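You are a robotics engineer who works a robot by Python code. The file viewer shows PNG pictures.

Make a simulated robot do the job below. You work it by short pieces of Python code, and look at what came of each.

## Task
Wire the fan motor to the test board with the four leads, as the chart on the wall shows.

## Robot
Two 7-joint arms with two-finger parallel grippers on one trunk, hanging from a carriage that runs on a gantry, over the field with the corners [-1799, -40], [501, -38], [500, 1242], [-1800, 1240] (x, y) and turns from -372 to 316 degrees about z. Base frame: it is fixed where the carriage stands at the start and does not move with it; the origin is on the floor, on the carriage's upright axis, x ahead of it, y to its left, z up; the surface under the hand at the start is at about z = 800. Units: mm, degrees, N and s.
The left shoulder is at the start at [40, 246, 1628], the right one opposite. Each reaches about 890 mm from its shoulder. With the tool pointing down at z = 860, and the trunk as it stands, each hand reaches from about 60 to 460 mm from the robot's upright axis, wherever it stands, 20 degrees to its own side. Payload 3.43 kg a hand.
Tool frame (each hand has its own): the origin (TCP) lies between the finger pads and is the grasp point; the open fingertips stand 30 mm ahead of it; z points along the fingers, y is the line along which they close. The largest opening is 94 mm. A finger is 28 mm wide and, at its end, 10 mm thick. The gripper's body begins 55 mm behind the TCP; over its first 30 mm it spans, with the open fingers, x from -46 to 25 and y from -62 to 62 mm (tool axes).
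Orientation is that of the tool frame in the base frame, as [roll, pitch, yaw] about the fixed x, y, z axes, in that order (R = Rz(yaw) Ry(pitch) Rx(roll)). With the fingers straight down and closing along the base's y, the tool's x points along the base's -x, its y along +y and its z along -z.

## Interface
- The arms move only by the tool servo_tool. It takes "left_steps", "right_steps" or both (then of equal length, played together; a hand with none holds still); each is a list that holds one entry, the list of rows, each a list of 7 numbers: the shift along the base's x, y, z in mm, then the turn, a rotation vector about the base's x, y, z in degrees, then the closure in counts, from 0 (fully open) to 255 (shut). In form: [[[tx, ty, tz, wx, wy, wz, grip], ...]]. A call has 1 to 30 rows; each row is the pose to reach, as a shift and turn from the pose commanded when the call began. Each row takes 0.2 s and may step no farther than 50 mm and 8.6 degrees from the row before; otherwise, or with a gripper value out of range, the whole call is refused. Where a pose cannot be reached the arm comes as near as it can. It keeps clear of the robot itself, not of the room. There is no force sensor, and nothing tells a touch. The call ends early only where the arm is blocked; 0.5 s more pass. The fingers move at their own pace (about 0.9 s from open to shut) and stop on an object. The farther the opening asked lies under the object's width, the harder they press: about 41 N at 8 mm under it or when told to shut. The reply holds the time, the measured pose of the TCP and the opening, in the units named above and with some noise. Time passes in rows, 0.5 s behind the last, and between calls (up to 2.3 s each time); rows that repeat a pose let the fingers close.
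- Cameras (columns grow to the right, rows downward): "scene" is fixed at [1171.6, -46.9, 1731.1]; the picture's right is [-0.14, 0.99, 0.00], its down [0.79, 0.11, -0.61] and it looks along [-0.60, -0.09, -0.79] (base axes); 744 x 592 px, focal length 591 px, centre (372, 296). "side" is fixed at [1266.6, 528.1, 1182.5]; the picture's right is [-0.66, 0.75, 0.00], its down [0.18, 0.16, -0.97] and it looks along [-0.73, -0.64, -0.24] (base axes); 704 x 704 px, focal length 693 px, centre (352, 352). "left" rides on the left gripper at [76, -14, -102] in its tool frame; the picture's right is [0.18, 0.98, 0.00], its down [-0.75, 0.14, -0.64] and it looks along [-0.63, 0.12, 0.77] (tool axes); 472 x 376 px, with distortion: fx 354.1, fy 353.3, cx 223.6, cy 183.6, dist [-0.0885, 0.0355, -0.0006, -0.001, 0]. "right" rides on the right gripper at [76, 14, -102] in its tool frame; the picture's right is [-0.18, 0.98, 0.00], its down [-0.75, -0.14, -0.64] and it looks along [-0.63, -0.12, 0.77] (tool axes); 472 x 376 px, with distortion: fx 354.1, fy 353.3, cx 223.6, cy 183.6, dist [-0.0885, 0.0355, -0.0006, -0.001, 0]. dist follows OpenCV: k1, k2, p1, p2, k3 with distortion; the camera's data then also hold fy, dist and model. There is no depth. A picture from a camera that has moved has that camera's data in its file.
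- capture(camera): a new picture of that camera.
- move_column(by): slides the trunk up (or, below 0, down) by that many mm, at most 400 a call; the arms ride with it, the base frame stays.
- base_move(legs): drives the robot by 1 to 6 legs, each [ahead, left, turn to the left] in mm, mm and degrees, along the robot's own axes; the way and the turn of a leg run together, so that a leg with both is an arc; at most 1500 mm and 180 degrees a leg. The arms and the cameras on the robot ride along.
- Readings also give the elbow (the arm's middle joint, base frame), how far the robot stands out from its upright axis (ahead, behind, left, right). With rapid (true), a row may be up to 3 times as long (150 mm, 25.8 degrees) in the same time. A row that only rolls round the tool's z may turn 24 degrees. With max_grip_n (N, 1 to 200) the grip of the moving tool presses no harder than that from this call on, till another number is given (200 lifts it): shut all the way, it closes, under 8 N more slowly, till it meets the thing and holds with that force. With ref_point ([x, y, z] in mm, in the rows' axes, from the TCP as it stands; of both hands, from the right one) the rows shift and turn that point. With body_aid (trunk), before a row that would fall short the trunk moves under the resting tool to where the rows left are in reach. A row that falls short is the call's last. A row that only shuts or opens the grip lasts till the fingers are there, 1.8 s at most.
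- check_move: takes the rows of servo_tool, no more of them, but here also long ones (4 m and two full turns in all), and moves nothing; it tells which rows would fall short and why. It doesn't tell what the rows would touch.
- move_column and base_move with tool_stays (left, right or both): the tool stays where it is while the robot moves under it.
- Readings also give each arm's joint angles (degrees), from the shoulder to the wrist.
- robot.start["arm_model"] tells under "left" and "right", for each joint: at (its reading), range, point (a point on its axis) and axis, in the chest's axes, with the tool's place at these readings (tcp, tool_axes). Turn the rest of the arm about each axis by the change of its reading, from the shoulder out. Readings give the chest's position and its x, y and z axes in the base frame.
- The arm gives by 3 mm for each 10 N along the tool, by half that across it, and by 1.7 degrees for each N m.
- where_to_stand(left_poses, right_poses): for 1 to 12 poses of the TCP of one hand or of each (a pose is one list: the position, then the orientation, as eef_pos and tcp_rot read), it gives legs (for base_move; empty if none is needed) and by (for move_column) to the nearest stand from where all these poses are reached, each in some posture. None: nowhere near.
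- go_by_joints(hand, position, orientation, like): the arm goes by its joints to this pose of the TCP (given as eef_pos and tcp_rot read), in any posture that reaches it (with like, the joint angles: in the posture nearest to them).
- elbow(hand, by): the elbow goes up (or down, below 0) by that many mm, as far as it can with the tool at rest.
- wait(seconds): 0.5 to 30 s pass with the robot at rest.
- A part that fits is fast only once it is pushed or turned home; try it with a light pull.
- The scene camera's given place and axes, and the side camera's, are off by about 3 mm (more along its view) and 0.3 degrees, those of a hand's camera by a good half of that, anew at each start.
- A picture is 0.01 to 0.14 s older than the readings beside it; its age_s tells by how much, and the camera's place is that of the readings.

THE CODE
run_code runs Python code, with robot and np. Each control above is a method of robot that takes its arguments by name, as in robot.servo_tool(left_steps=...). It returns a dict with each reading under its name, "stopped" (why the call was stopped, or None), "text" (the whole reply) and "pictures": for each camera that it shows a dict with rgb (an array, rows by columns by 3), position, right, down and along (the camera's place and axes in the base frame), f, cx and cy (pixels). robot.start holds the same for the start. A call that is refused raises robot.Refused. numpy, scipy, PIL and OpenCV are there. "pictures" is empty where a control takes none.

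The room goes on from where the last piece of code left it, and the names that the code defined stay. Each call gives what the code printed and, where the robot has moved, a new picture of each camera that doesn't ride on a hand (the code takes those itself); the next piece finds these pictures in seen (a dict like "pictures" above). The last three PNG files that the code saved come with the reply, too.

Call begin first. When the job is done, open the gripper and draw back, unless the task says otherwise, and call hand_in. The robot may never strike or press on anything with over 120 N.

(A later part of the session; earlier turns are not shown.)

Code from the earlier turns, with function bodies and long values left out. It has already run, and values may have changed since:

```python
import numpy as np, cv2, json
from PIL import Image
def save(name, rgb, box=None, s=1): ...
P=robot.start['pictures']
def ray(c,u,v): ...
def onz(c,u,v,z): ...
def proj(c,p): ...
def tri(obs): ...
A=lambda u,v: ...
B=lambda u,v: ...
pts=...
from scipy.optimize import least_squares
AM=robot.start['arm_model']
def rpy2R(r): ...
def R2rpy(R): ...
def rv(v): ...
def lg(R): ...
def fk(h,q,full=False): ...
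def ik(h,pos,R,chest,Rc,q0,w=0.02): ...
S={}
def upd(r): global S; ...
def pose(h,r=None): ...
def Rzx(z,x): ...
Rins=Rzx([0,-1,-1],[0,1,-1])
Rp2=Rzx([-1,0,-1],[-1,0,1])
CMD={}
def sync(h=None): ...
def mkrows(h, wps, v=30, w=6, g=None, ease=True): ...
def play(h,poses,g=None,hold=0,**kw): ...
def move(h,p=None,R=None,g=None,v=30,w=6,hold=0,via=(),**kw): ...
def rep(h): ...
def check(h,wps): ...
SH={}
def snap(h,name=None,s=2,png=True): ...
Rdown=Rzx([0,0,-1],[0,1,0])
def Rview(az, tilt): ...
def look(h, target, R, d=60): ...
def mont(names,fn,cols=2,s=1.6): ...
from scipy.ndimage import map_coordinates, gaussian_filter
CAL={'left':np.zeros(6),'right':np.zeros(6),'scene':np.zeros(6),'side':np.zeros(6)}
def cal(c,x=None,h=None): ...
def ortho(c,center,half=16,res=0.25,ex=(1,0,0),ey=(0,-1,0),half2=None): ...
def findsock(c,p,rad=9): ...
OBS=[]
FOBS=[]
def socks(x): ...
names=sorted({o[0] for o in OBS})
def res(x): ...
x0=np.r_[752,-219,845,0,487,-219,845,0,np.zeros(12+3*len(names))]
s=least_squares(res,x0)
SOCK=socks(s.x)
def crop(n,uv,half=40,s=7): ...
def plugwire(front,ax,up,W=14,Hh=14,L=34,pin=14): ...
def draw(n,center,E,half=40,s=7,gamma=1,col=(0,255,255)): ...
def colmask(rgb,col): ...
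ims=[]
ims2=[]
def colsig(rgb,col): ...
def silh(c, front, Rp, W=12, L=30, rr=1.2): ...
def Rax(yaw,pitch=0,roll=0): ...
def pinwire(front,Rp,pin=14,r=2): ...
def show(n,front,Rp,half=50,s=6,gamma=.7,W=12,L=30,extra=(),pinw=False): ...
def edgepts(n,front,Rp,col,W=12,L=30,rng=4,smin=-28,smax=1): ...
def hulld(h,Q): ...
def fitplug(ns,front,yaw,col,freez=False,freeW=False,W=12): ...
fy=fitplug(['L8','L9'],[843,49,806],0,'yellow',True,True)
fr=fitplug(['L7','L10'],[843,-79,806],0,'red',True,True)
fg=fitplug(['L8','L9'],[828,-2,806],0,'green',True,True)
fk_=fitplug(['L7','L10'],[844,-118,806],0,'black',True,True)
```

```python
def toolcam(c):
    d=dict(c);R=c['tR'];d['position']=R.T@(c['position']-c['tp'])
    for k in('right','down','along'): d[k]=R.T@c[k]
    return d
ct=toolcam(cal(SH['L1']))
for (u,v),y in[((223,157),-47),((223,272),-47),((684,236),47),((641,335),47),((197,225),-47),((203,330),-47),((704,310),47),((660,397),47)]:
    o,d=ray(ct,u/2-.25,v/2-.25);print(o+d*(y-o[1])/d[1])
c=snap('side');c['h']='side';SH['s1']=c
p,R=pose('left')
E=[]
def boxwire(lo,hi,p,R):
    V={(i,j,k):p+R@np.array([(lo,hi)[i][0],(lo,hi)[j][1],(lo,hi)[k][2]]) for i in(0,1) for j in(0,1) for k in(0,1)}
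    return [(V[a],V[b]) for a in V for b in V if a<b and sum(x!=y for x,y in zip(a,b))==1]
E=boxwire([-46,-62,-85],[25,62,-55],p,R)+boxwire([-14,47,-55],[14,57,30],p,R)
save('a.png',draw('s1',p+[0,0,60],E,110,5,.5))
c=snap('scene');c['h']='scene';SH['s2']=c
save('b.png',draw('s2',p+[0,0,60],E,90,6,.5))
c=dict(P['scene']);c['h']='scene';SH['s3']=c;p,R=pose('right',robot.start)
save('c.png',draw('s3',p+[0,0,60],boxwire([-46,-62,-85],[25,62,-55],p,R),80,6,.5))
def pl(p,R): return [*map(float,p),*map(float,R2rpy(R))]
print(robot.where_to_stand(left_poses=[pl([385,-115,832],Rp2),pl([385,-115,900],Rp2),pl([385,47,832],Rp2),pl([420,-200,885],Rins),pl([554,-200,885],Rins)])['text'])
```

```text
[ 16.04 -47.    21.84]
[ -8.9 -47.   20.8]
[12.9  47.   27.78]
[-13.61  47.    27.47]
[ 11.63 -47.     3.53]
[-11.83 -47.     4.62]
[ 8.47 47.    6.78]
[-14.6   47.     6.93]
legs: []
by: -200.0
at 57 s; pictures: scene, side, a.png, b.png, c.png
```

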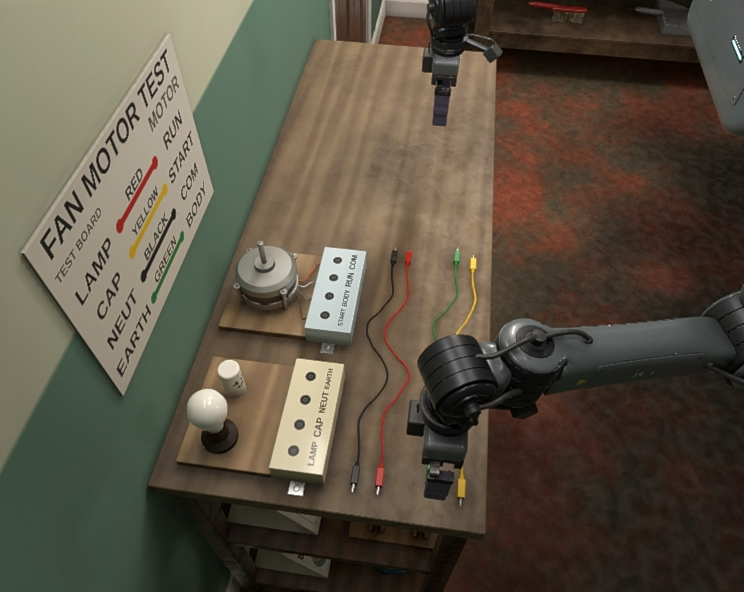

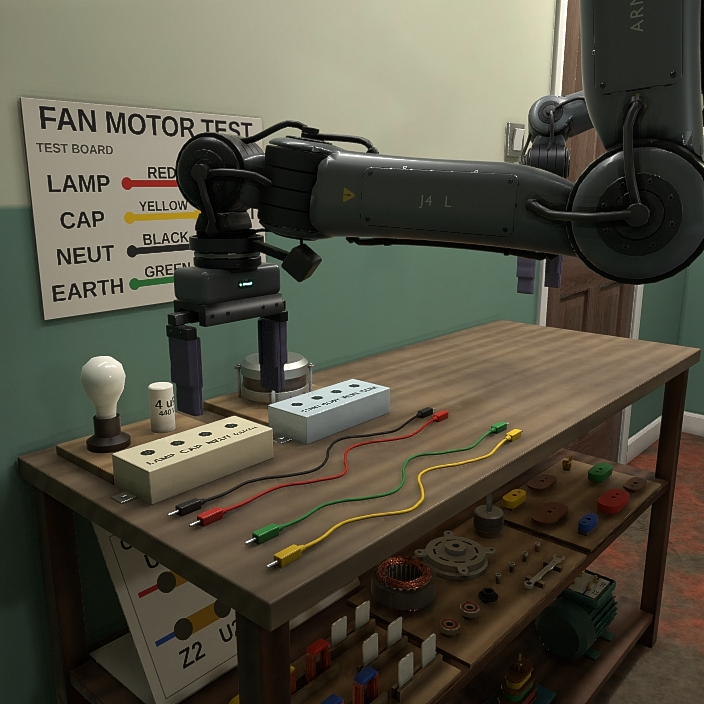

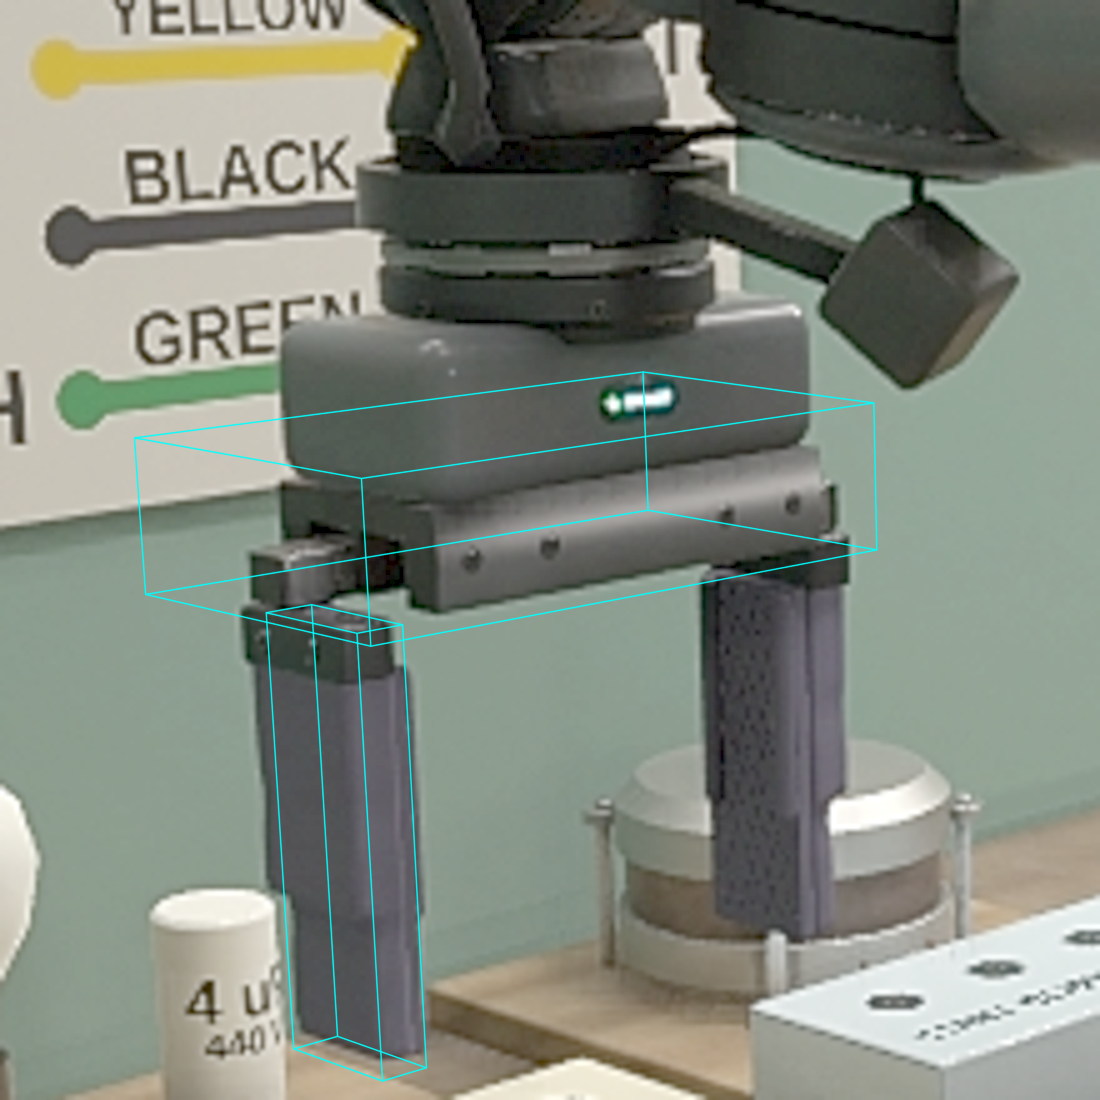

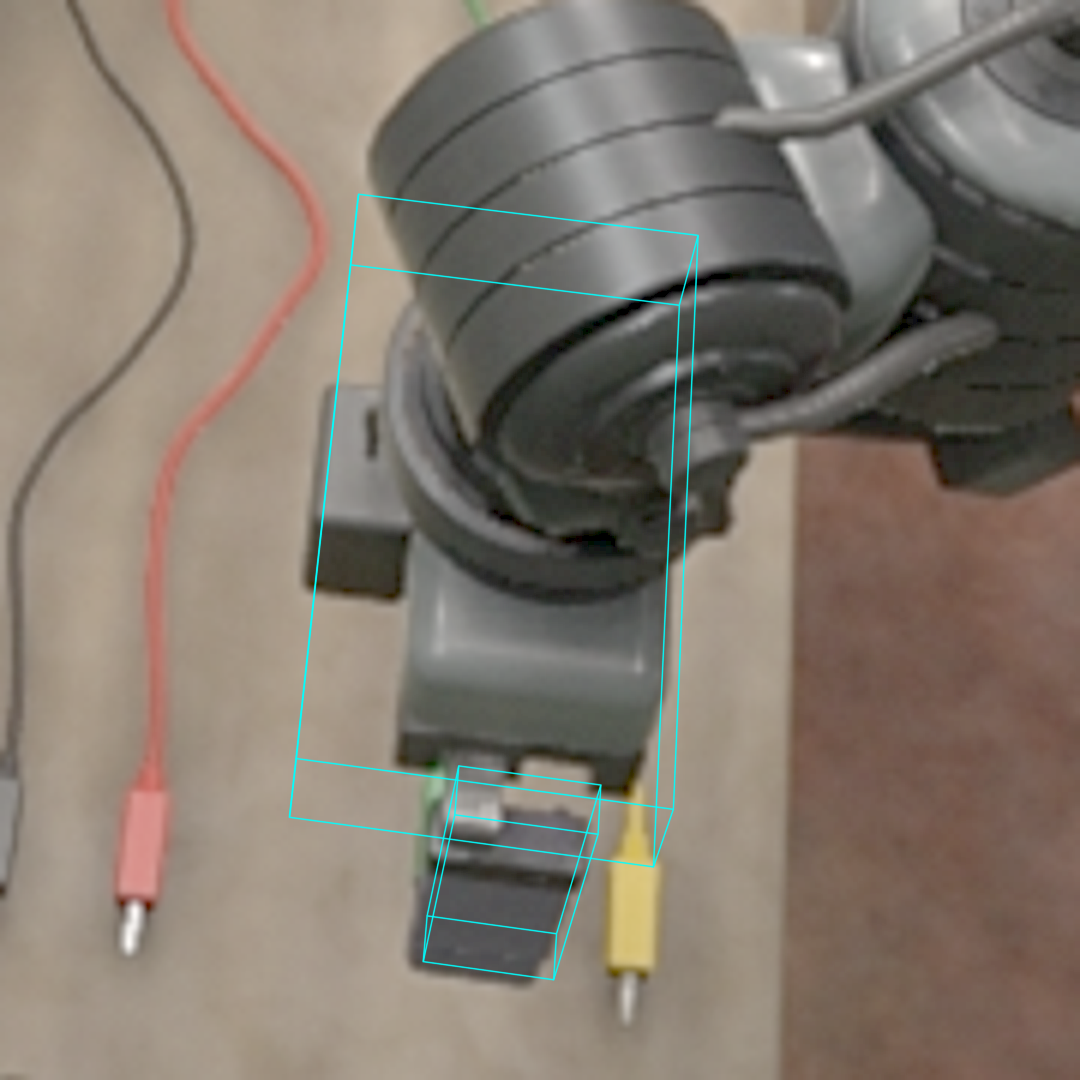

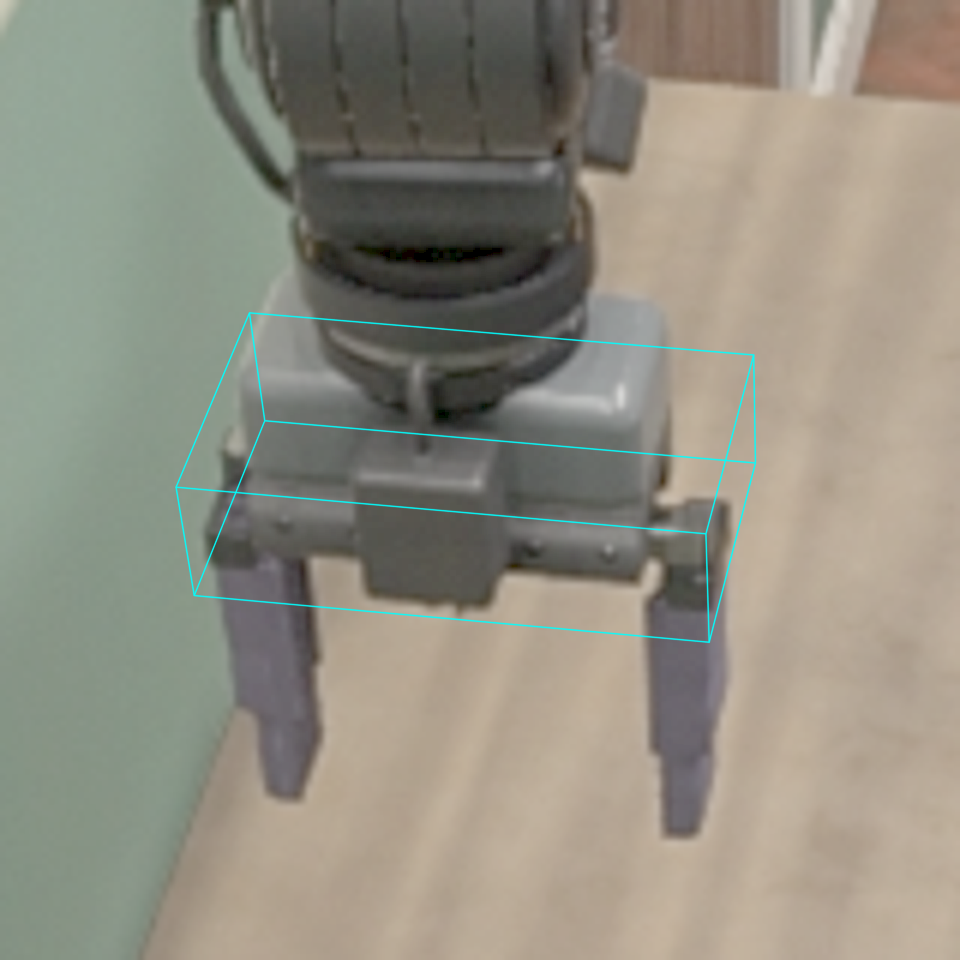

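```python
move('right',[180,-80,1050],Rdown)
move('left',[740,-60,1020],Rdown)
upd(robot.base_move(legs=[[20,-270,0]]));upd(robot.wait(seconds=.7));sync();rep('left');rep('right');print(S['robot x, y, heading'],S['left_elbow'],S['right_elbow'])
for az in (180,135,90):
  for y,xs in [(-115,420),(47,554)]:
    Ri=Rview(az,-45);e=np.array([np.cos(np.radians(az)),np.sin(np.radians(az)),0])
    print(az,y,end=' ')
    check('left',[([420,y,960],Rview(180,0)),([390,y,900],Rp2),([390,y,832],Rp2),([390,y,900],Rp2),([420,(y-218)/2,950],Rview(180,0)),(np.array([xs,-218,930])+25*e,Ri),(np.array([xs,-218,885])+25*e,Ri)])
```

```text
!! deviation [ 71.   39.3 -13.6] clock: 59.4
left_eef_pos: [811.0, -20.7, 1006.4]
left_tcp_rot: [179.9, 0.1, 90.2]
left_grip_width: 94.0
left_joint angles: [-11.0, -3.8, 14.5, 112.5, -4.8, -100.9, -9.7]
left_elbow: [726.5, 330.9, 1159.4]
left hand out of reach, approached as far as the arm can: row 2 (row 2: the arm would meet the robot's body; short by 6.0 mm and 0.0 degrees)
right_eef_pos: [180.4, -79.6, 1047.7]
right_tcp_rot: [179.9, -0.3, 89.8]
right_grip_width: 93.9
right_joint angles: [56.2, 55.4, -77.8, 100.9, -77.3, -21.0, 130.8]
right_elbow: [-13.4, 114.1, 1381.0]
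left joints allow a turn about the tool's z of: [0.0, -220.0]
trunk travel left (down, up): [-650.0, 131.0]
robot x, y, heading: [492.7, 335.3, -90.5]
stands out: [500.0, 94.0, 382.0, 583.0]
chest position: [494.2, 335.7, 1496.3]
chest axes: [[-0.0076, -1.0, 0.0], [1.0, -0.0076, 0.0001], [-0.0001, 0.0, 1.0]]
Traceback (most recent call last):
  File "code15", line 3, in <module>
    move('left',[740,-60,1020],Rdown)
    ~~~~^^^^^^^^^^^^^^^^^^^^^^^^^^^^^
  File "code5", line 34, in move
    return play(h,mkrows(h,list(via)+[(p,R)],v,w),g,hold,**kw)
  File "code5", line 30, in play
    print('!! deviation',pm-CMD[h][0],r['text']);sync(h);raise RuntimeError('stopped')
                                                         ^^^^^^^^^^^^^^^^^^^^^^^^^^^^^
RuntimeError: stopped
at 59 s; pictures: scene, side
```

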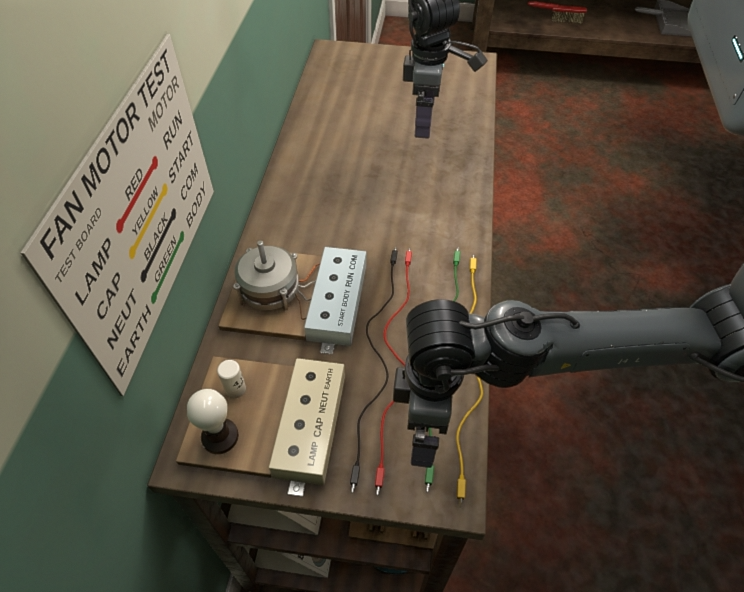

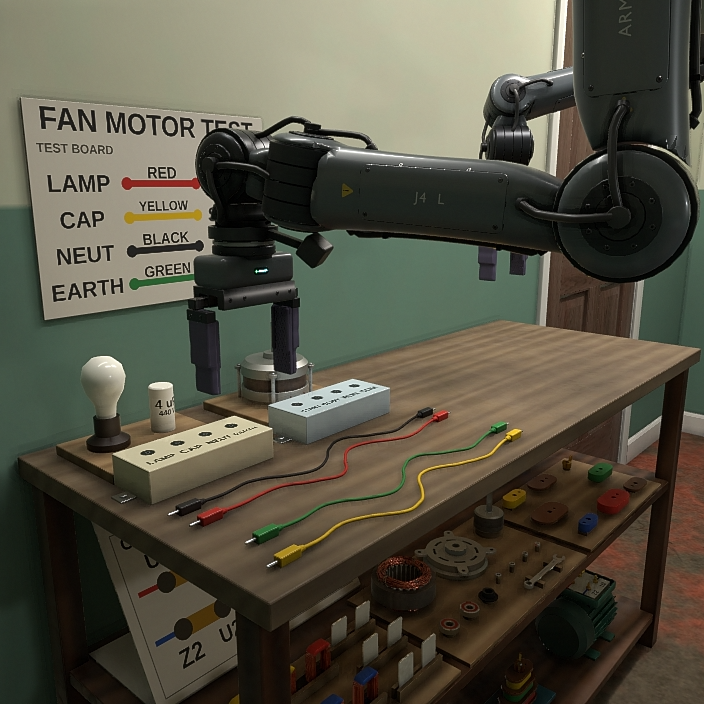

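```python
move('left',[780,-80,960],Rdown);rep('left')
upd(robot.elbow(hand='left',by=25));sync('left');rep('left');print(S['left_elbow'])
upd(robot.base_move(legs=[[20,-270,0]]));upd(robot.wait(seconds=.7));sync();rep('left');rep('right');print(S['robot x, y, heading'],S['left_elbow'],S['right_elbow'])
def tests():
 for az in (180,135,90):
  for y,xs in [(-115,420),(47,554)]:
    Ri=Rview(az,-45);e=np.array([np.cos(np.radians(az)),np.sin(np.radians(az)),0])
    print(az,y,end=' ')
    check('left',[([420,y,930],Rview(180,0)),([390,y,900],Rp2),([390,y,832],Rp2),([390,y,900],Rp2),([420,(y-218)/2,930],Rview(180,0)),(np.array([xs,-218,930])+25*e,Ri),(np.array([xs,-218,885])+25*e,Ri)])
tests()
```

```text
left pos [781.3 -80.8 958.9] err [ 1.3 -0.8 -1.1] rerr [ 0.2 -0.  -0.3] w 94.0 q [-2.6, -0.5, 7.4, 96.6, -3.5, -94.1, -3.9] chest z 1496.3
left pos [781.2 -80.7 959.1] err [0. 0. 0.] rerr [0. 0. 0.] w 94.0 q [-2.7, -0.6, 7.5, 96.7, -3.5, -94.1, -3.9] chest z 1496.3
[741.0, 280.8, 1154.9]
left pos [507.8 -98.1 959.5] err [0. 0. 0.] rerr [0. 0. 0.] w 94.0 q [-2.6, -0.6, 7.5, 96.6, -3.5, -94.0, -3.9] chest z 1496.0
right pos [ -90.2  -97.6 1048.7] err [0. 0. 0.] rerr [0. 0. 0.] w 93.9 q [56.3, 55.4, -77.8, 100.9, -77.4, -21.0, 130.8] chest z 1496.0
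[222.8, 317.7, -90.1] [471.4, 262.3, 1158.5] [-283.1, 94.4, 1380.9]
180 -115 left hand would fall short: row 2, 7 (row 2: the arm would meet the robot's body; short by 28.0 mm and 33.0 degrees; the last pose is in reach with the trunk moved by -150.0 mm; with body_aid the robot looks for a place from which the rows are in reach)
180 47 left hand would fall short: row 2 (row 2: the arm would meet the robot's body; short by 35.0 mm and 41.0 degrees; another posture of the arm reaches the last pose; with body_aid the robot looks for a place from which the rows are in reach)
135 -115 left hand would fall short: row 2 (row 2: the arm would meet the robot's body; short by 28.0 mm and 33.0 degrees; another posture of the arm reaches the last pose; with body_aid the robot looks for a place from which the rows are in reach)
135 47 left hand would fall short: row 2 (row 2: the arm would meet the robot's body; short by 35.0 mm and 41.0 degrees; another posture of the arm reaches the last pose; with body_aid the robot looks for a place from which the rows are in reach)
90 -115 left hand would fall short: row 2 (row 2: the arm would meet the robot's body; short by 28.0 mm and 33.0 degrees; another posture of the arm reaches the last pose; with body_aid the robot looks for a place from which the rows are in reach)
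90 47 left hand would fall short: row 2 (row 2: the arm would meet the robot's body; short by 35.0 mm and 41.0 degrees; another posture of the arm reaches the last pose; with body_aid the robot looks for a place from which the rows are in reach)
at 64 s; pictures: scene, side
```

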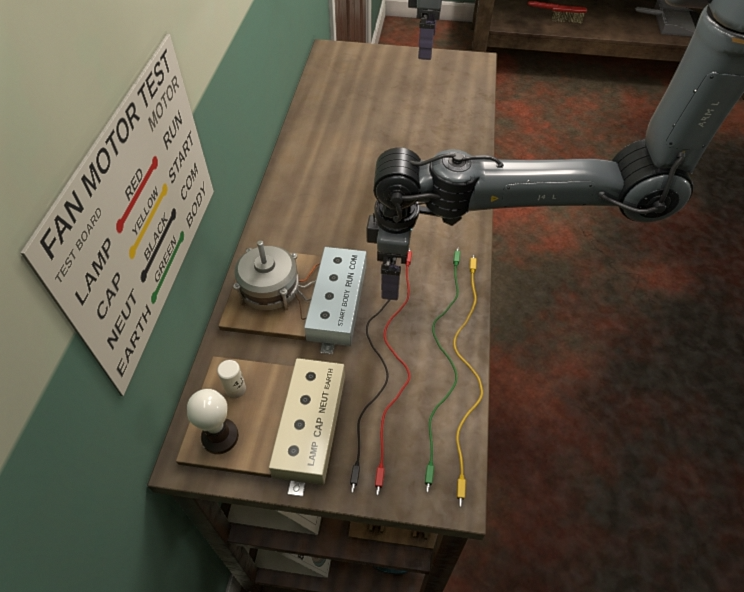

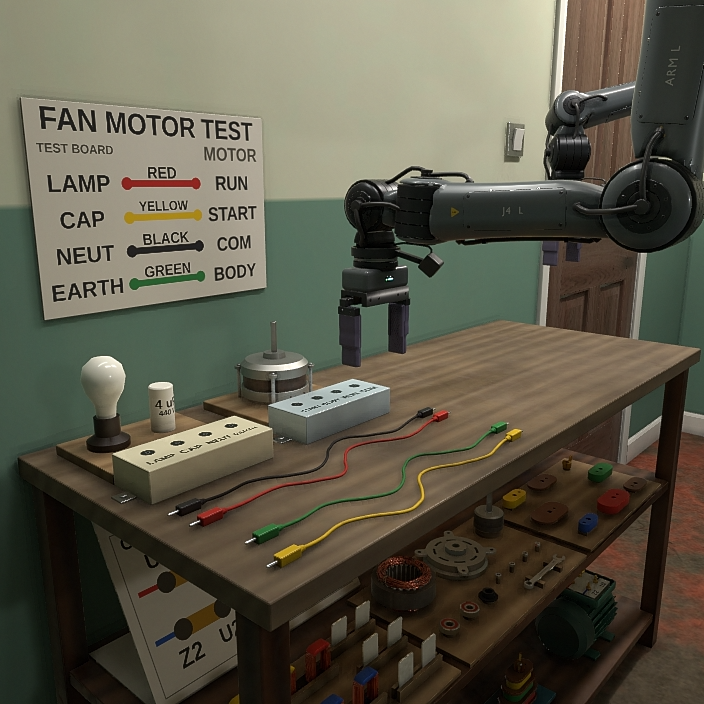

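```python
move('left',[430,-60,930],Rview(180,0));rep('left');print(S['left_elbow'])
check('left',[([430,-60,930],Rview(180,t)) for t in range(5,50,5)])
check('left',[([430,-60,930],Rview(180,-t)) for t in range(5,50,5)])
def chest(): return np.array(S['chest position']),np.array(S['chest axes']).T
for t in (0,15,30,45,-45):
    print(t,ik('left',[430,-60,930],Rview(180,t),*chest(),np.array(S['left_joint angles'])))
```

```text
left pos [430.4 -61.2 930.6] err [ 0.4 -1.2  0.6] rerr [-0.1  0.  -0.1] w 94.0 q [-6.2, 0.9, -14.1, 95.6, 42.3, -89.1, 62.0] chest z 1496.0
[468.0, 282.6, 1153.3]
left hand would fall short: row 3, 4, 5, 6, 7, 8, 9 (row 3: the arm would meet the robot's body; short by 0.0 mm and 4.0 degrees; another posture of the arm reaches the last pose; with body_aid the robot looks for a place from which the rows are in reach)
every row is in reach
0 (array([ -6.23,   0.96, -14.05,  95.59,  40.74, -89.1 ,  63.69]), np.float64(0.01519688015199744))
15 (array([ -3.61, -14.79,   7.82,  94.2 ,  44.47, -90.99,  37.15]), np.float64(0.09845122978563796))
30 (array([   5.19,  -18.58,   21.74,   86.59,   61.27, -100.28,    9.2 ]), np.float64(0.1089833289665087))
45 (array([  11.2 ,  -18.61,   34.48,   78.92,   57.53, -110.39,    2.67]), np.float64(0.0816296911261924))
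-45 (array([  23.42,   20.93,  -73.26,   79.4 ,   24.57, -111.05,  124.99]), np.float64(0.09451892879006295))
at 67 s; pictures: scene, side
```

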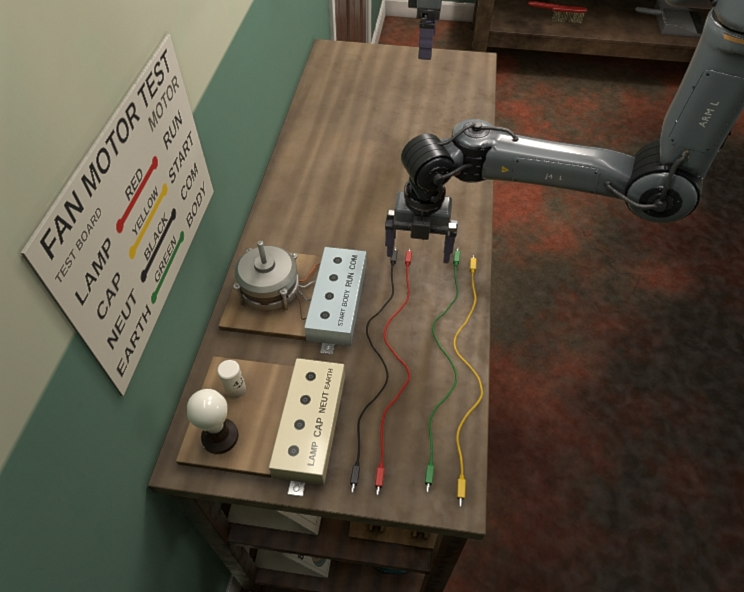

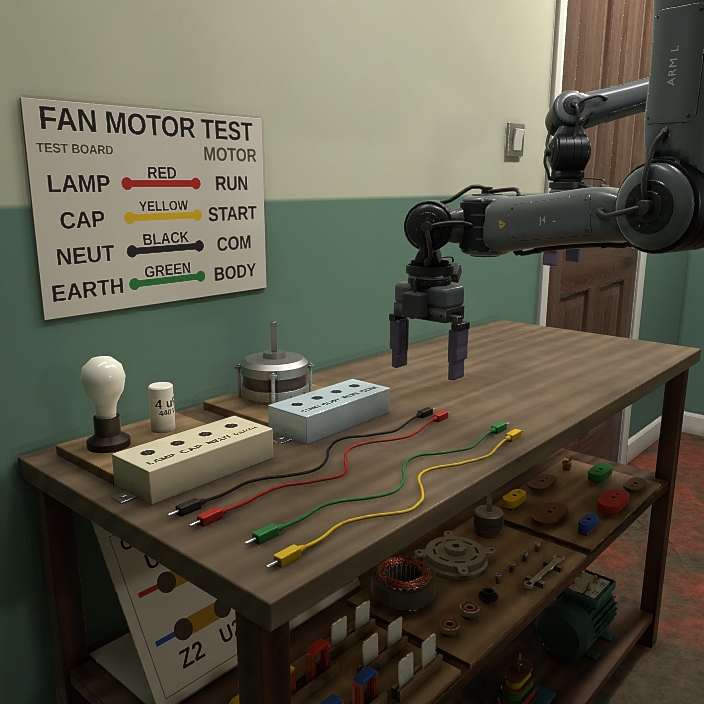

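```python
def rod(a,t):
    K=np.array([[0,-a[2],a[1]],[a[2],0,-a[0]],[-a[1],a[0],0]]);return np.eye(3)+np.sin(t)*K+(1-np.cos(t))*K@K
AX={h:np.array(AM[h]['axis'])/np.linalg.norm(AM[h]['axis'],axis=1)[:,None] for h in AM};PT={h:np.array(AM[h]['point']) for h in AM}
def fkj(h,q):
    m=AM[h];R=np.eye(3);t=np.zeros(3);P_=[];A_=[]
    for i in range(7):
        a=AX[h][i];p=PT[h][i];P_.append(R@p+t);A_.append(R@a)
        Ri=rod(a,np.radians(q[i]-m['at'][i]));t=R@(p-Ri@p)+t;R=R@Ri
    p=R@np.array(m['tcp'])+t;P_=np.array(P_);A_=np.array(A_)
    J=np.r_[np.cross(A_,p-P_).T*np.pi/180,3*A_.T]
    return p,R@np.array(m['tool_axes']).T,J,P_
LO=np.array([-55,0,-120,25,-70,-100,-160.]);HI=np.array([150,120,120,130,70,100,160.])
def ik2(h,pos,R,ch,Rc,q,n=25):
    pl_=Rc.T@(np.array(pos)-ch);Rl=Rc.T@R;q=np.array(q,float)
    for it in range(n):
        p,Rq,J,P_=fkj(h,q);D=Rl@Rq.T;w=np.array([D[2,1]-D[1,2],D[0,2]-D[2,0],D[1,0]-D[0,1]])/2
        s_=np.linalg.norm(w);w=w/(s_+1e-9)*np.degrees(np.arctan2(s_,(np.trace(D)-1)/2))
        e=np.r_[pl_-p,3*w];v=np.clip(q,LO,HI)-q;Wt=np.where(v!=0,.5,.03)
        dq=np.linalg.solve(J.T@J+np.diag(Wt**2)+.02*np.eye(7),J.T@e+Wt**2*v);dq*=min(1,25/np.abs(dq).max());q+=dq
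        if np.abs(dq).max()<.1: break
    return q,np.linalg.norm(e),np.abs(np.clip(q,LO,HI)-q).max()
def E_(az): return np.array([np.cos(np.radians(az)),np.sin(np.radians(az)),0])
def path2(y,xs,az):
    Ri=Rview(az,-45);return [([390,y,900],Rview(180,0)),([390,y,890],Rp2),([390,y,832],Rp2),([420,(y-218)/2,920],Rview((180+az)/2,0)),(np.array([xs,-218,930])+25*E_(az),Ri),(np.array([xs,-218,885])+25*E_(az),Ri)]
def score(h,x,y,hd,z,paths,verbose=False):
    ch=np.array([x,y,z],float);Rc=rpy2R([0,0,hd]);worst=0
    for pa in paths:
        q=np.array([0,10,-10,60,0,-60,0.])
        for p,R in pa:
            q,e,v=ik2(h,p,R,ch,Rc,q);worst=max(worst,e+v)
            if verbose: print(np.round(p),q.round(0),round(e,1),round(v,1))
            elif worst>25: return worst
    return worst
import time;t0=time.time()
for az in(180,135,100):
    paths=[path2(-112,419,az),path2(50,554,az)];out=[]
    for h in('left','right'):
        for hd in(-60,-90,-120):
            for x in((100,200,300,400) if h=='left' else (400,500)):
                for y in(0,100,200,300):
                    for z in(1620,1540):
                        out.append((round(score(h,x,y,hd,z,paths),1),h,x,y,hd,z))
    out.sort();print(az,out[:14],time.time()-t0)
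```

```text
180 [(np.float64(0.1), 'left', 300, 200, -120, 1620), (np.float64(0.3), 'left', 100, 300, -120, 1540), (np.float64(0.3), 'left', 200, 100, -120, 1620), (np.float64(0.3), 'left', 200, 300, -120, 1540), (np.float64(0.3), 'left', 300, 100, -120, 1620), (np.float64(0.5), 'left', 200, 0, -90, 1620), (np.float64(0.6), 'left', 200, 200, -120, 1620), (np.float64(0.6), 'left', 200, 200, -90, 1540), (np.float64(1.0), 'left', 200, 100, -90, 1620), (np.float64(1.1), 'left', 100, 0, -90, 1620), (np.float64(1.7), 'left', 100, 100, -90, 1540), (np.float64(2.2), 'left', 100, 100, -90, 1620), (np.float64(3.0), 'left', 300, 300, -120, 1540), (np.float64(4.1), 'left', 300, 0, -120, 1620)] 6.217287063598633
135 [(np.float64(0.1), 'left', 300, 100, -90, 1540), (np.float64(0.1), 'left', 400, 300, -120, 1540), (np.float64(0.2), 'left', 200, 100, -120, 1620), (np.float64(0.2), 'left', 200, 100, -90, 1540), (np.float64(0.2), 'left', 200, 200, -90, 1540), (np.float64(0.2), 'left', 300, 200, -90, 1540), (np.float64(0.3), 'left', 100, 300, -120, 1540), (np.float64(0.3), 'left', 200, 0, -90, 1620), (np.float64(0.3), 'left', 200, 300, -120, 1540), (np.float64(0.3), 'left', 300, 100, -120, 1620), (np.float64(0.3), 'left', 300, 200, -120, 1620), (np.float64(0.3), 'left', 300, 300, -120, 1540), (np.float64(0.4), 'left', 200, 100, -60, 1540), (np.float64(0.4), 'left', 300, 200, -120, 1540)] 10.732853412628174
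100 [(np.float64(0.1), 'left', 100, 300, -120, 1540), (np.float64(0.1), 'left', 200, 100, -120, 1620), (np.float64(0.1), 'left', 200, 200, -120, 1620), (np.float64(0.1), 'left', 300, 0, -120, 1540), (np.float64(0.1), 'left', 400, 200, -90, 1540), (np.float64(0.2), 'left', 200, 0, -90, 1540), (np.float64(0.2), 'left', 200, 100, -90, 1540), (np.float64(0.2), 'left', 200, 200, -90, 1540), (np.float64(0.3), 'left', 200, 0, -90, 1620), (np.float64(0.3), 'left', 200, 100, -60, 1540), (np.float64(0.3), 'left', 300, 0, -60, 1540), (np.float64(0.3), 'left', 300, 100, -120, 1620), (np.float64(0.3), 'left', 300, 100, -60, 1540), (np.float64(0.3), 'left', 300, 300, -120, 1540)] 15.274055004119873
at 67 s; pictures: none, as the robot has not moved
```

```python
def goto_stand(x,y,hd):
    X,Y,H=S['robot x, y, heading'];d=np.array([x-X,y-Y]);a=np.radians(H);f=np.array([np.cos(a),np.sin(a)]);l=np.array([-f[1],f[0]])
    legs=[]
    if abs(hd-H)>1:
        legs.append([0,0,float(hd-H)]);a=np.radians(hd);f=np.array([np.cos(a),np.sin(a)]);l=np.array([-f[1],f[0]])
    if np.linalg.norm(d)>3: legs.append([float(d@f),float(d@l),0])
    upd(robot.base_move(legs=legs));upd(robot.wait(seconds=.8));sync();print(S['robot x, y, heading'],S['left_eef_pos'],S['right_eef_pos'])
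upd(robot.move_column(by=120))
goto_stand(270,185,-120)
rep('left');rep('right')
score('left',270,185,-120,1616,[path2(-112,419,150),path2(50,554,150)],True)
for az in(180,150,120):
    for y,xs in[(-112,419),(50,554)]:
        print(az,y,end=' ');check('left',path2(y,xs,az))
```

```text
[272.7, 188.0, -119.7] [266.5, -245.0, 1049.6] [-206.2, -23.4, 1167.2]
left pos [ 266.5 -245.  1049.6] err [0. 0. 0.] rerr [0. 0. 0.] w 94.0 q [-6.2, 1.2, -14.3, 96.0, 42.0, -89.5, 62.7] chest z 1614.0
right pos [-206.2  -23.4 1167.2] err [0. 0. 0.] rerr [0. 0. 0.] w 93.9 q [56.4, 55.5, -77.7, 101.1, -77.7, -20.8, 131.1] chest z 1614.0
[ 390 -112  900] [-29.  -0.   1.  88.  -1. -59. 120.] 0.0 0.0
[ 390 -112  890] [-18.   4.  32.  56. -65. -21. 128.] 0.0 0.0
[ 390 -112  832] [ -5.  14.  10.  25. -55.   2. 124.] 0.0 0.0
[ 420. -165.  920.] [-26.   5.   7.  89. -16. -63. 115.] 0.0 0.0
[ 397. -206.  930.] [  9.  24. -72.  67.  41. -89. 117.] 0.5 0.0
[ 397. -206.  885.] [  7.  16. -66.  52.  36. -79. 119.] 0.0 0.0
[390  50 900] [-45.  -0. -14.  92.  14. -47. 119.] 0.0 0.0
[390  50 890] [-39.   6.   8.  69. -48.  -1. 133.] 0.0 0.0
[390  50 832] [-27.   8.   4.  44. -46.   9. 125.] 0.0 0.0
[420. -84. 920.] [-35.  11.  -5.  95. -12. -58. 126.] 0.0 0.0
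[ 532. -206.  930.] [ -5.  37. -61.  76.  39. -79. 116.] 0.6 0.0
[ 532. -206.  885.] [ -4.  30. -58.  62.  35. -71. 118.] 0.2 0.0
180 -112 every row is in reach
180 50 every row is in reach
150 -112 every row is in reach
150 50 every row is in reach
120 -112 every row is in reach
120 50 every row is in reach
at 73 s; pictures: scene, side
```

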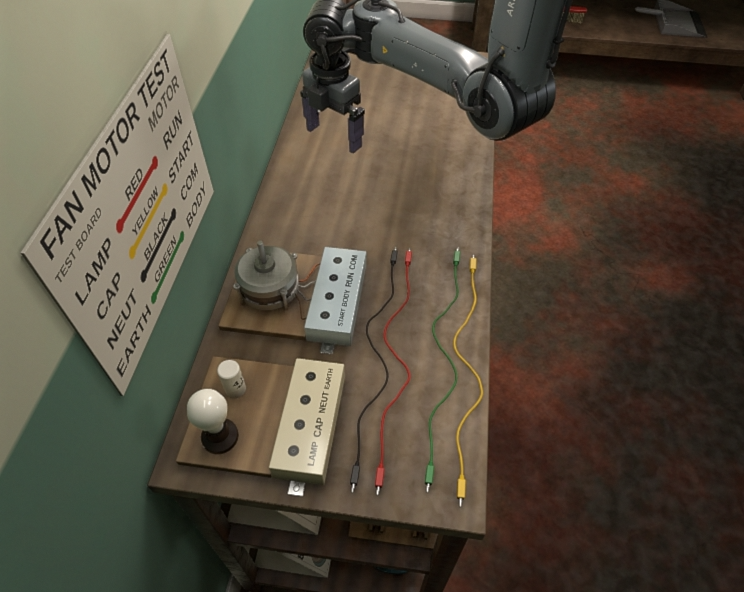

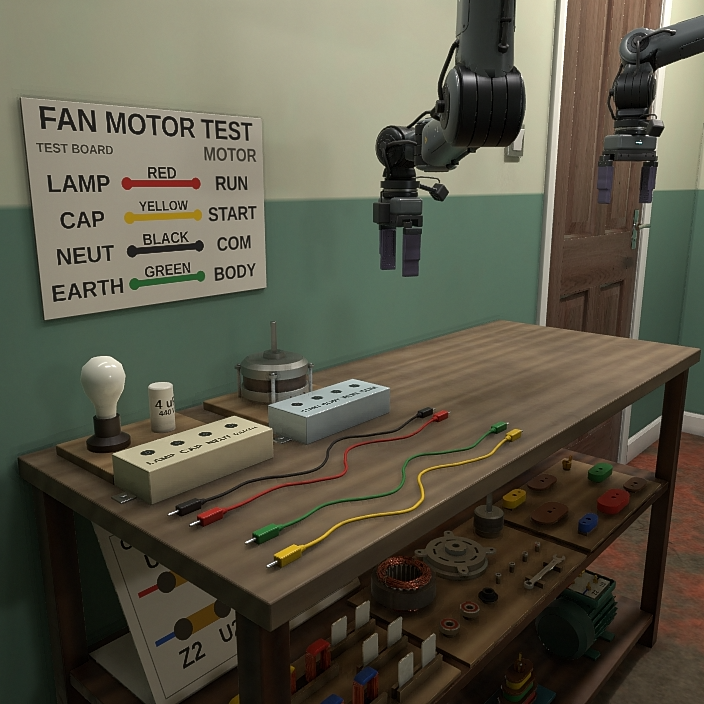

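```python
upd(robot.move_column(by=-40));upd(robot.wait(seconds=.5));sync()
move('left',[380,-100,940],Rview(180,0))
views=[('M1',[365,-97,806],Rview(180,45),70),('M2',[355,35,806],Rview(130,0),70),('M3',[355,35,806],Rview(180,45),60)]
for n,t,R,d in views:
    move('left',look('left',t,R,d),R,hold=2);rep('left');snap('left',n,png=False)
move('left',g=196,hold=5);rep('left');snap('left','M4',png=False)
mont(['M1','M2','M3','M4'],'m1.png')
```

```text
left pos [ 398.8 -102.8  889.6] err [1.98 0.91 0.29] rerr [-0.  -0.  -0.1] w 94.0 q [-24.0, 2.2, 33.1, 70.2, -69.9, -23.4, 136.2] chest z 1574.1
left pos [328.3  58.3 888.7] err [ 1.84 -0.28  1.29] rerr [-0.14  0.01 -0.  ] w 94.0 q [-37.9, 9.7, -34.4, 95.2, 25.1, -55.6, 81.4] chest z 1574.1
left pos [386.   28.2 879.8] err [ 1.51 -1.05  0.17] rerr [ 0.  -0.1  0. ] w 94.0 q [-40.3, -0.9, 20.4, 77.2, -57.4, -12.4, 131.5] chest z 1573.9
left pos [386.   28.3 879.7] err [ 1.51 -0.95  0.07] rerr [ 0.  -0.2  0. ] w 21.9 q [-40.3, -0.9, 20.4, 77.2, -57.4, -12.4, 131.5] chest z 1573.9
at 89 s; pictures: scene, side, m1.png
```

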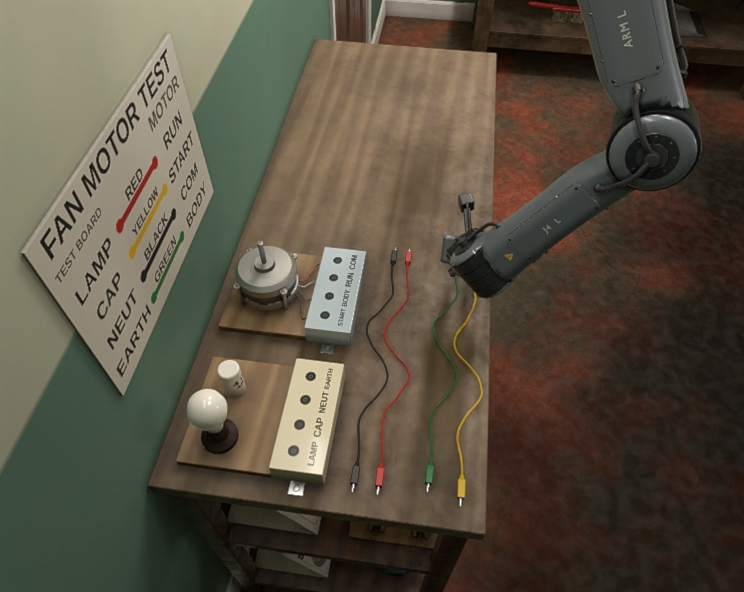

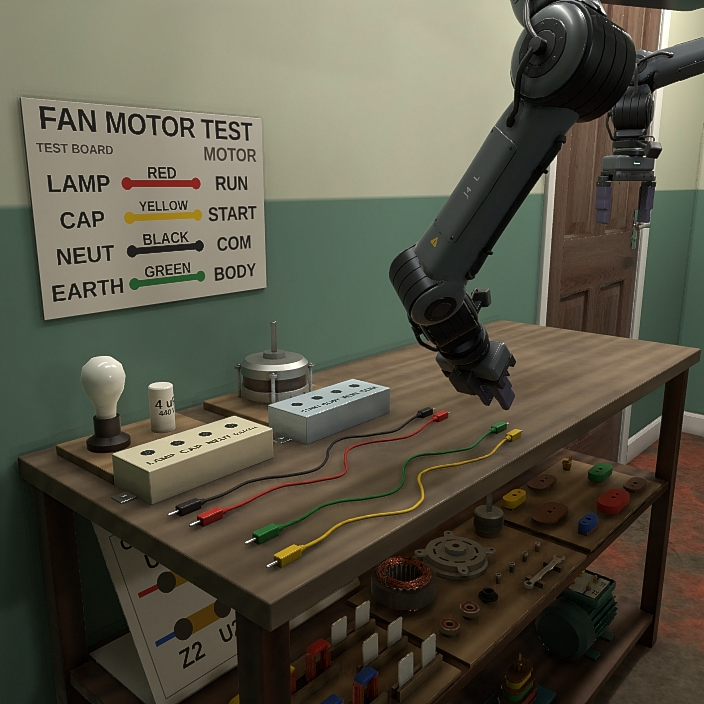

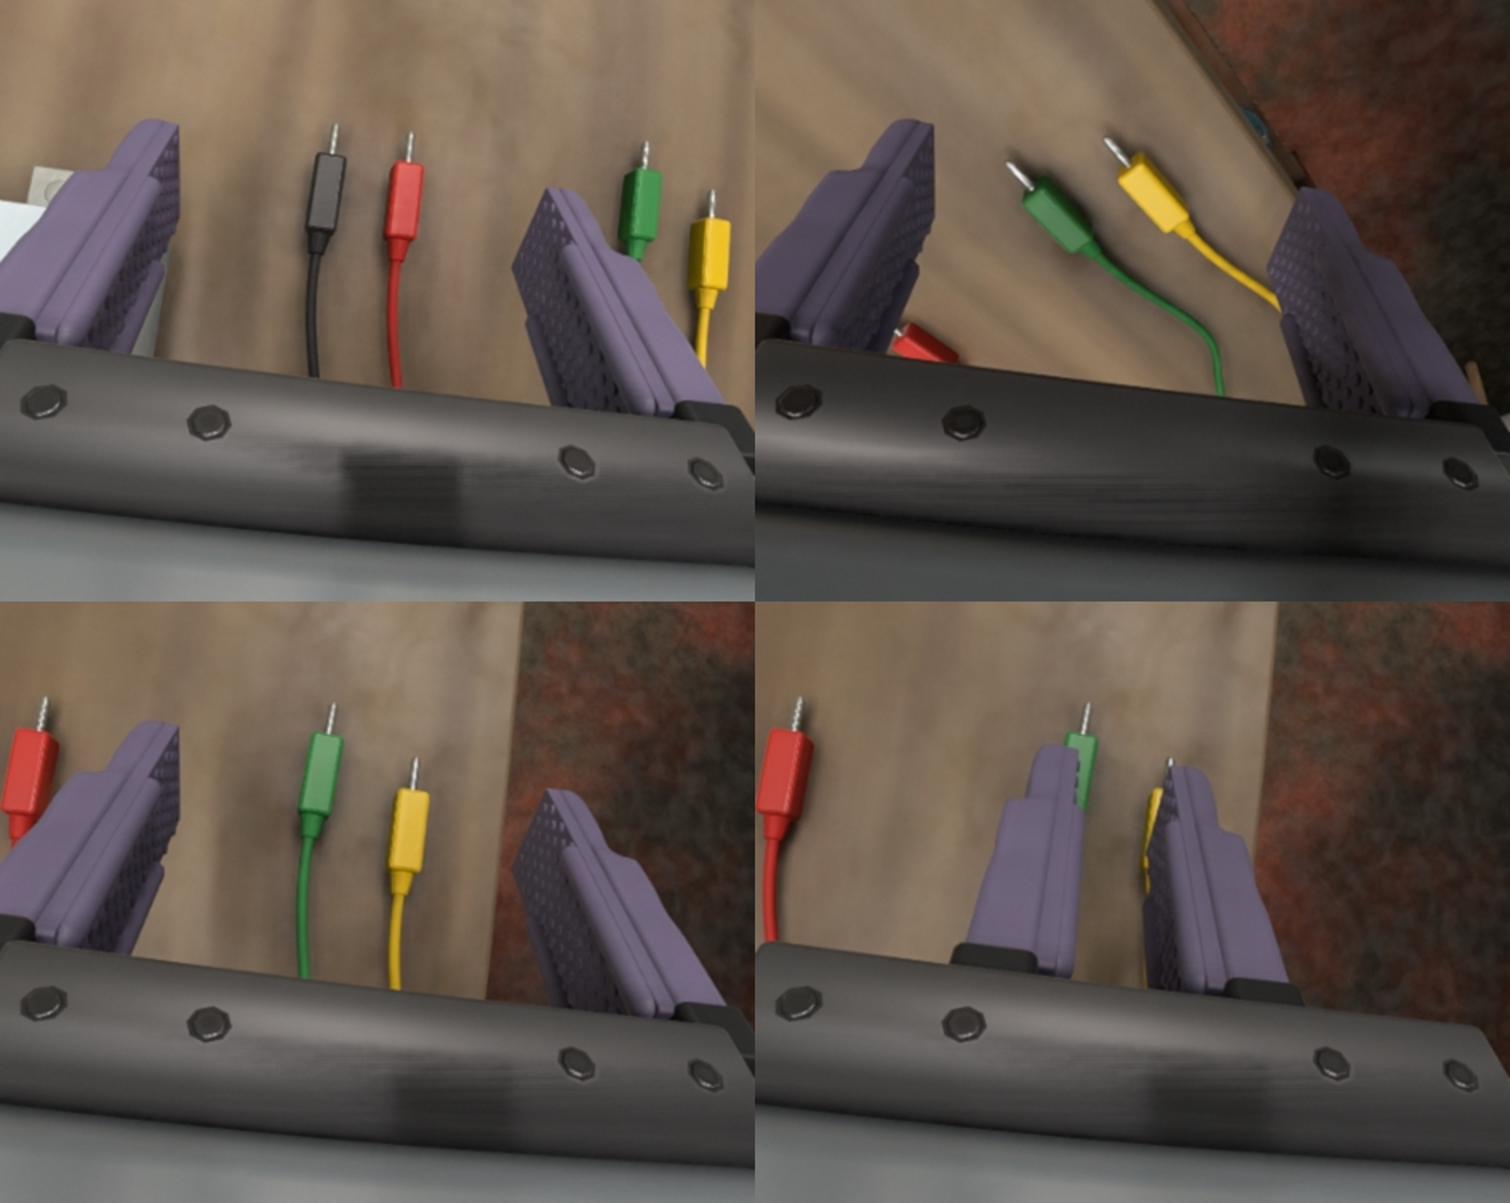

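```python
def guess(n,u,v,z=806): return onz(cal(SH[n]),u,v,z)
PL={}
for col,ns,uv in[('yellow',['M3','M2','M1'],(413/1.6,(790-601)/1.6)),('green',['M3','M2','M1'],(328/1.6,(735-601)/1.6)),('red',['M1','M3'],(407/1.6,162/1.6)),('black',['M1'],(331/1.6,154/1.6))]:
    g=guess(ns[0],*uv);f=fitplug(ns,g,180,col,len(ns)>1);print(col,g,f);f=fitplug(ns[:1],g,180,col);print('   ',f);PL[col]=f[0]
def padwire(c,w,hw=14,zt=30):
    E=[]
    for sg in(-1,1):
        q=[np.array([hw,sg*w/2,0]),np.array([hw,sg*w/2,zt]),np.array([-hw,sg*w/2,zt]),np.array([-hw,sg*w/2,0])]
        q=[c['tp']+c['tR']@a for a in q];E+=list(zip(q[:-1],q[1:]))
    return E
c=SH['M4'];a=draw('M4',c['tp']+c['tR']@[0,0,20],padwire(c,21.9),70,5,.6)
c=SH['M3'];b=draw('M3',c['tp']+c['tR']@[0,-47,20],padwire(c,94),70,5,.6);d=draw('M3',c['tp']+c['tR']@[0,47,20],padwire(c,94),70,5,.6)
save('a.png',np.hstack([b,a,d]))
```

```text
yellow [342.48  53.17 806.  ] (array([343.77,  52.64, 804.42, 180.31,  11.97]), np.float64(0.7727634903329562), 228)
    (array([343.3 ,  52.75, 806.  , 179.84,  11.99]), np.float64(0.384600831340376), 93)
green [327.19  19.37 806.  ] (array([328.31,  18.99, 804.21, 177.72,  11.7 ]), np.float64(1.8713463255029978), 266)
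    (array([328.05,  18.92, 806.  , 177.94,  12.  ]), np.float64(0.1203762472646565), 96)
red [342.9  -82.78 806.  ] (array([342.83, -82.08, 803.69, 180.5 ,  11.71]), np.float64(2.1592478524588388), 189)
    (array([344.09, -82.39, 806.  , 180.03,  12.  ]), np.float64(0.5128896073920398), 87)
black [ 344.87 -112.26  806.  ] (array([ 346.24, -112.48,  806.  ,  179.33,   12.  ]), np.float64(0.20559032509463485), 88)
    (array([ 346.24, -112.48,  806.  ,  179.33,   12.  ]), np.float64(0.20559032509463485), 88)
at 89 s; pictures: none, as the robot has not moved
```

View /workdir/runs/start0/a.png

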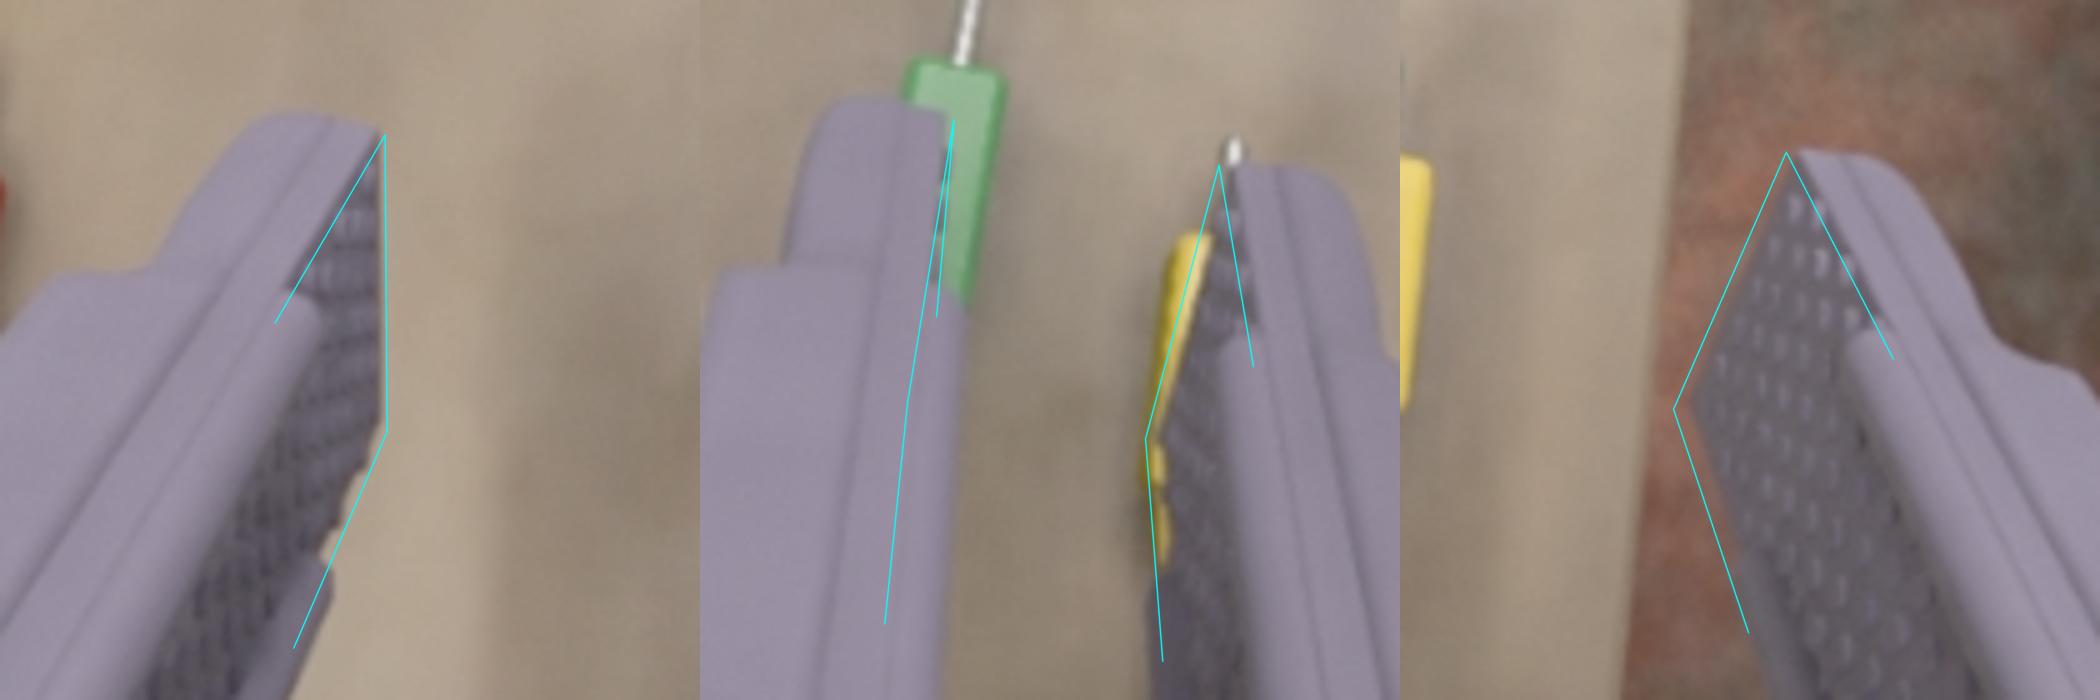

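```python
def precise(p,R,h='left',tol=.3,n=3,v=20,w=6,via=(),hold=1):
    p=np.array(p,float)
    off=CMD[h][0]-pose(h)[0]
    if np.linalg.norm(p-pose(h)[0])>40 or via: off=np.zeros(3)
    move(h,p+off,R,v=v,w=w,via=via,hold=hold)
    for i in range(n):
        e=p-pose(h)[0]
        if np.linalg.norm(e)<tol: break
        if np.linalg.norm(e)>5: print('large error',e);break
        move(h,CMD[h][0]+e,R,hold=1)
    return pose(h)[0]-p
ZT=800.
def grasp_pose(front,yaw,hA=1.0,s0=-23,tilt=45):
    R=Rview(yaw,tilt);Apt=np.array([front[0],front[1],ZT+hA])+s0*E_(yaw)
    return Apt-R@[-14,0,30],R
def cornerA(h='left'):
    p,R=pose(h);return p+R@[-14,0,30]
f=PL['yellow'];gp,gR=grasp_pose(f[:3],f[3])
print(gp,precise(gp+[0,0,22],gR));rep('left')
c=snap('left','H1',png=False)
f2=fitplug(['H1'],f[:3],f[3],'yellow');print(f2)
save('a.png',show('H1',f2[0][:3],Rax(f2[0][3]),90,5,extra=padwire(c,S['left_grip_width'])))
```

```text
[377.62  52.65 832.11] [ 0.58 -1.45 -1.01]
left pos [378.2  51.2 853.1] err [-0.17 -1.15 -1.28] rerr [-0.   -0.2   0.16] w 21.9 q [-38.5, -1.4, 18.7, 69.7, -54.4, -9.5, 126.1] chest z 1573.9
(array([343.87,  51.17, 806.  , 179.72,  11.99]), np.float64(0.3857075535758004), 110)
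at 92 s; pictures: scene, side, a.png
```

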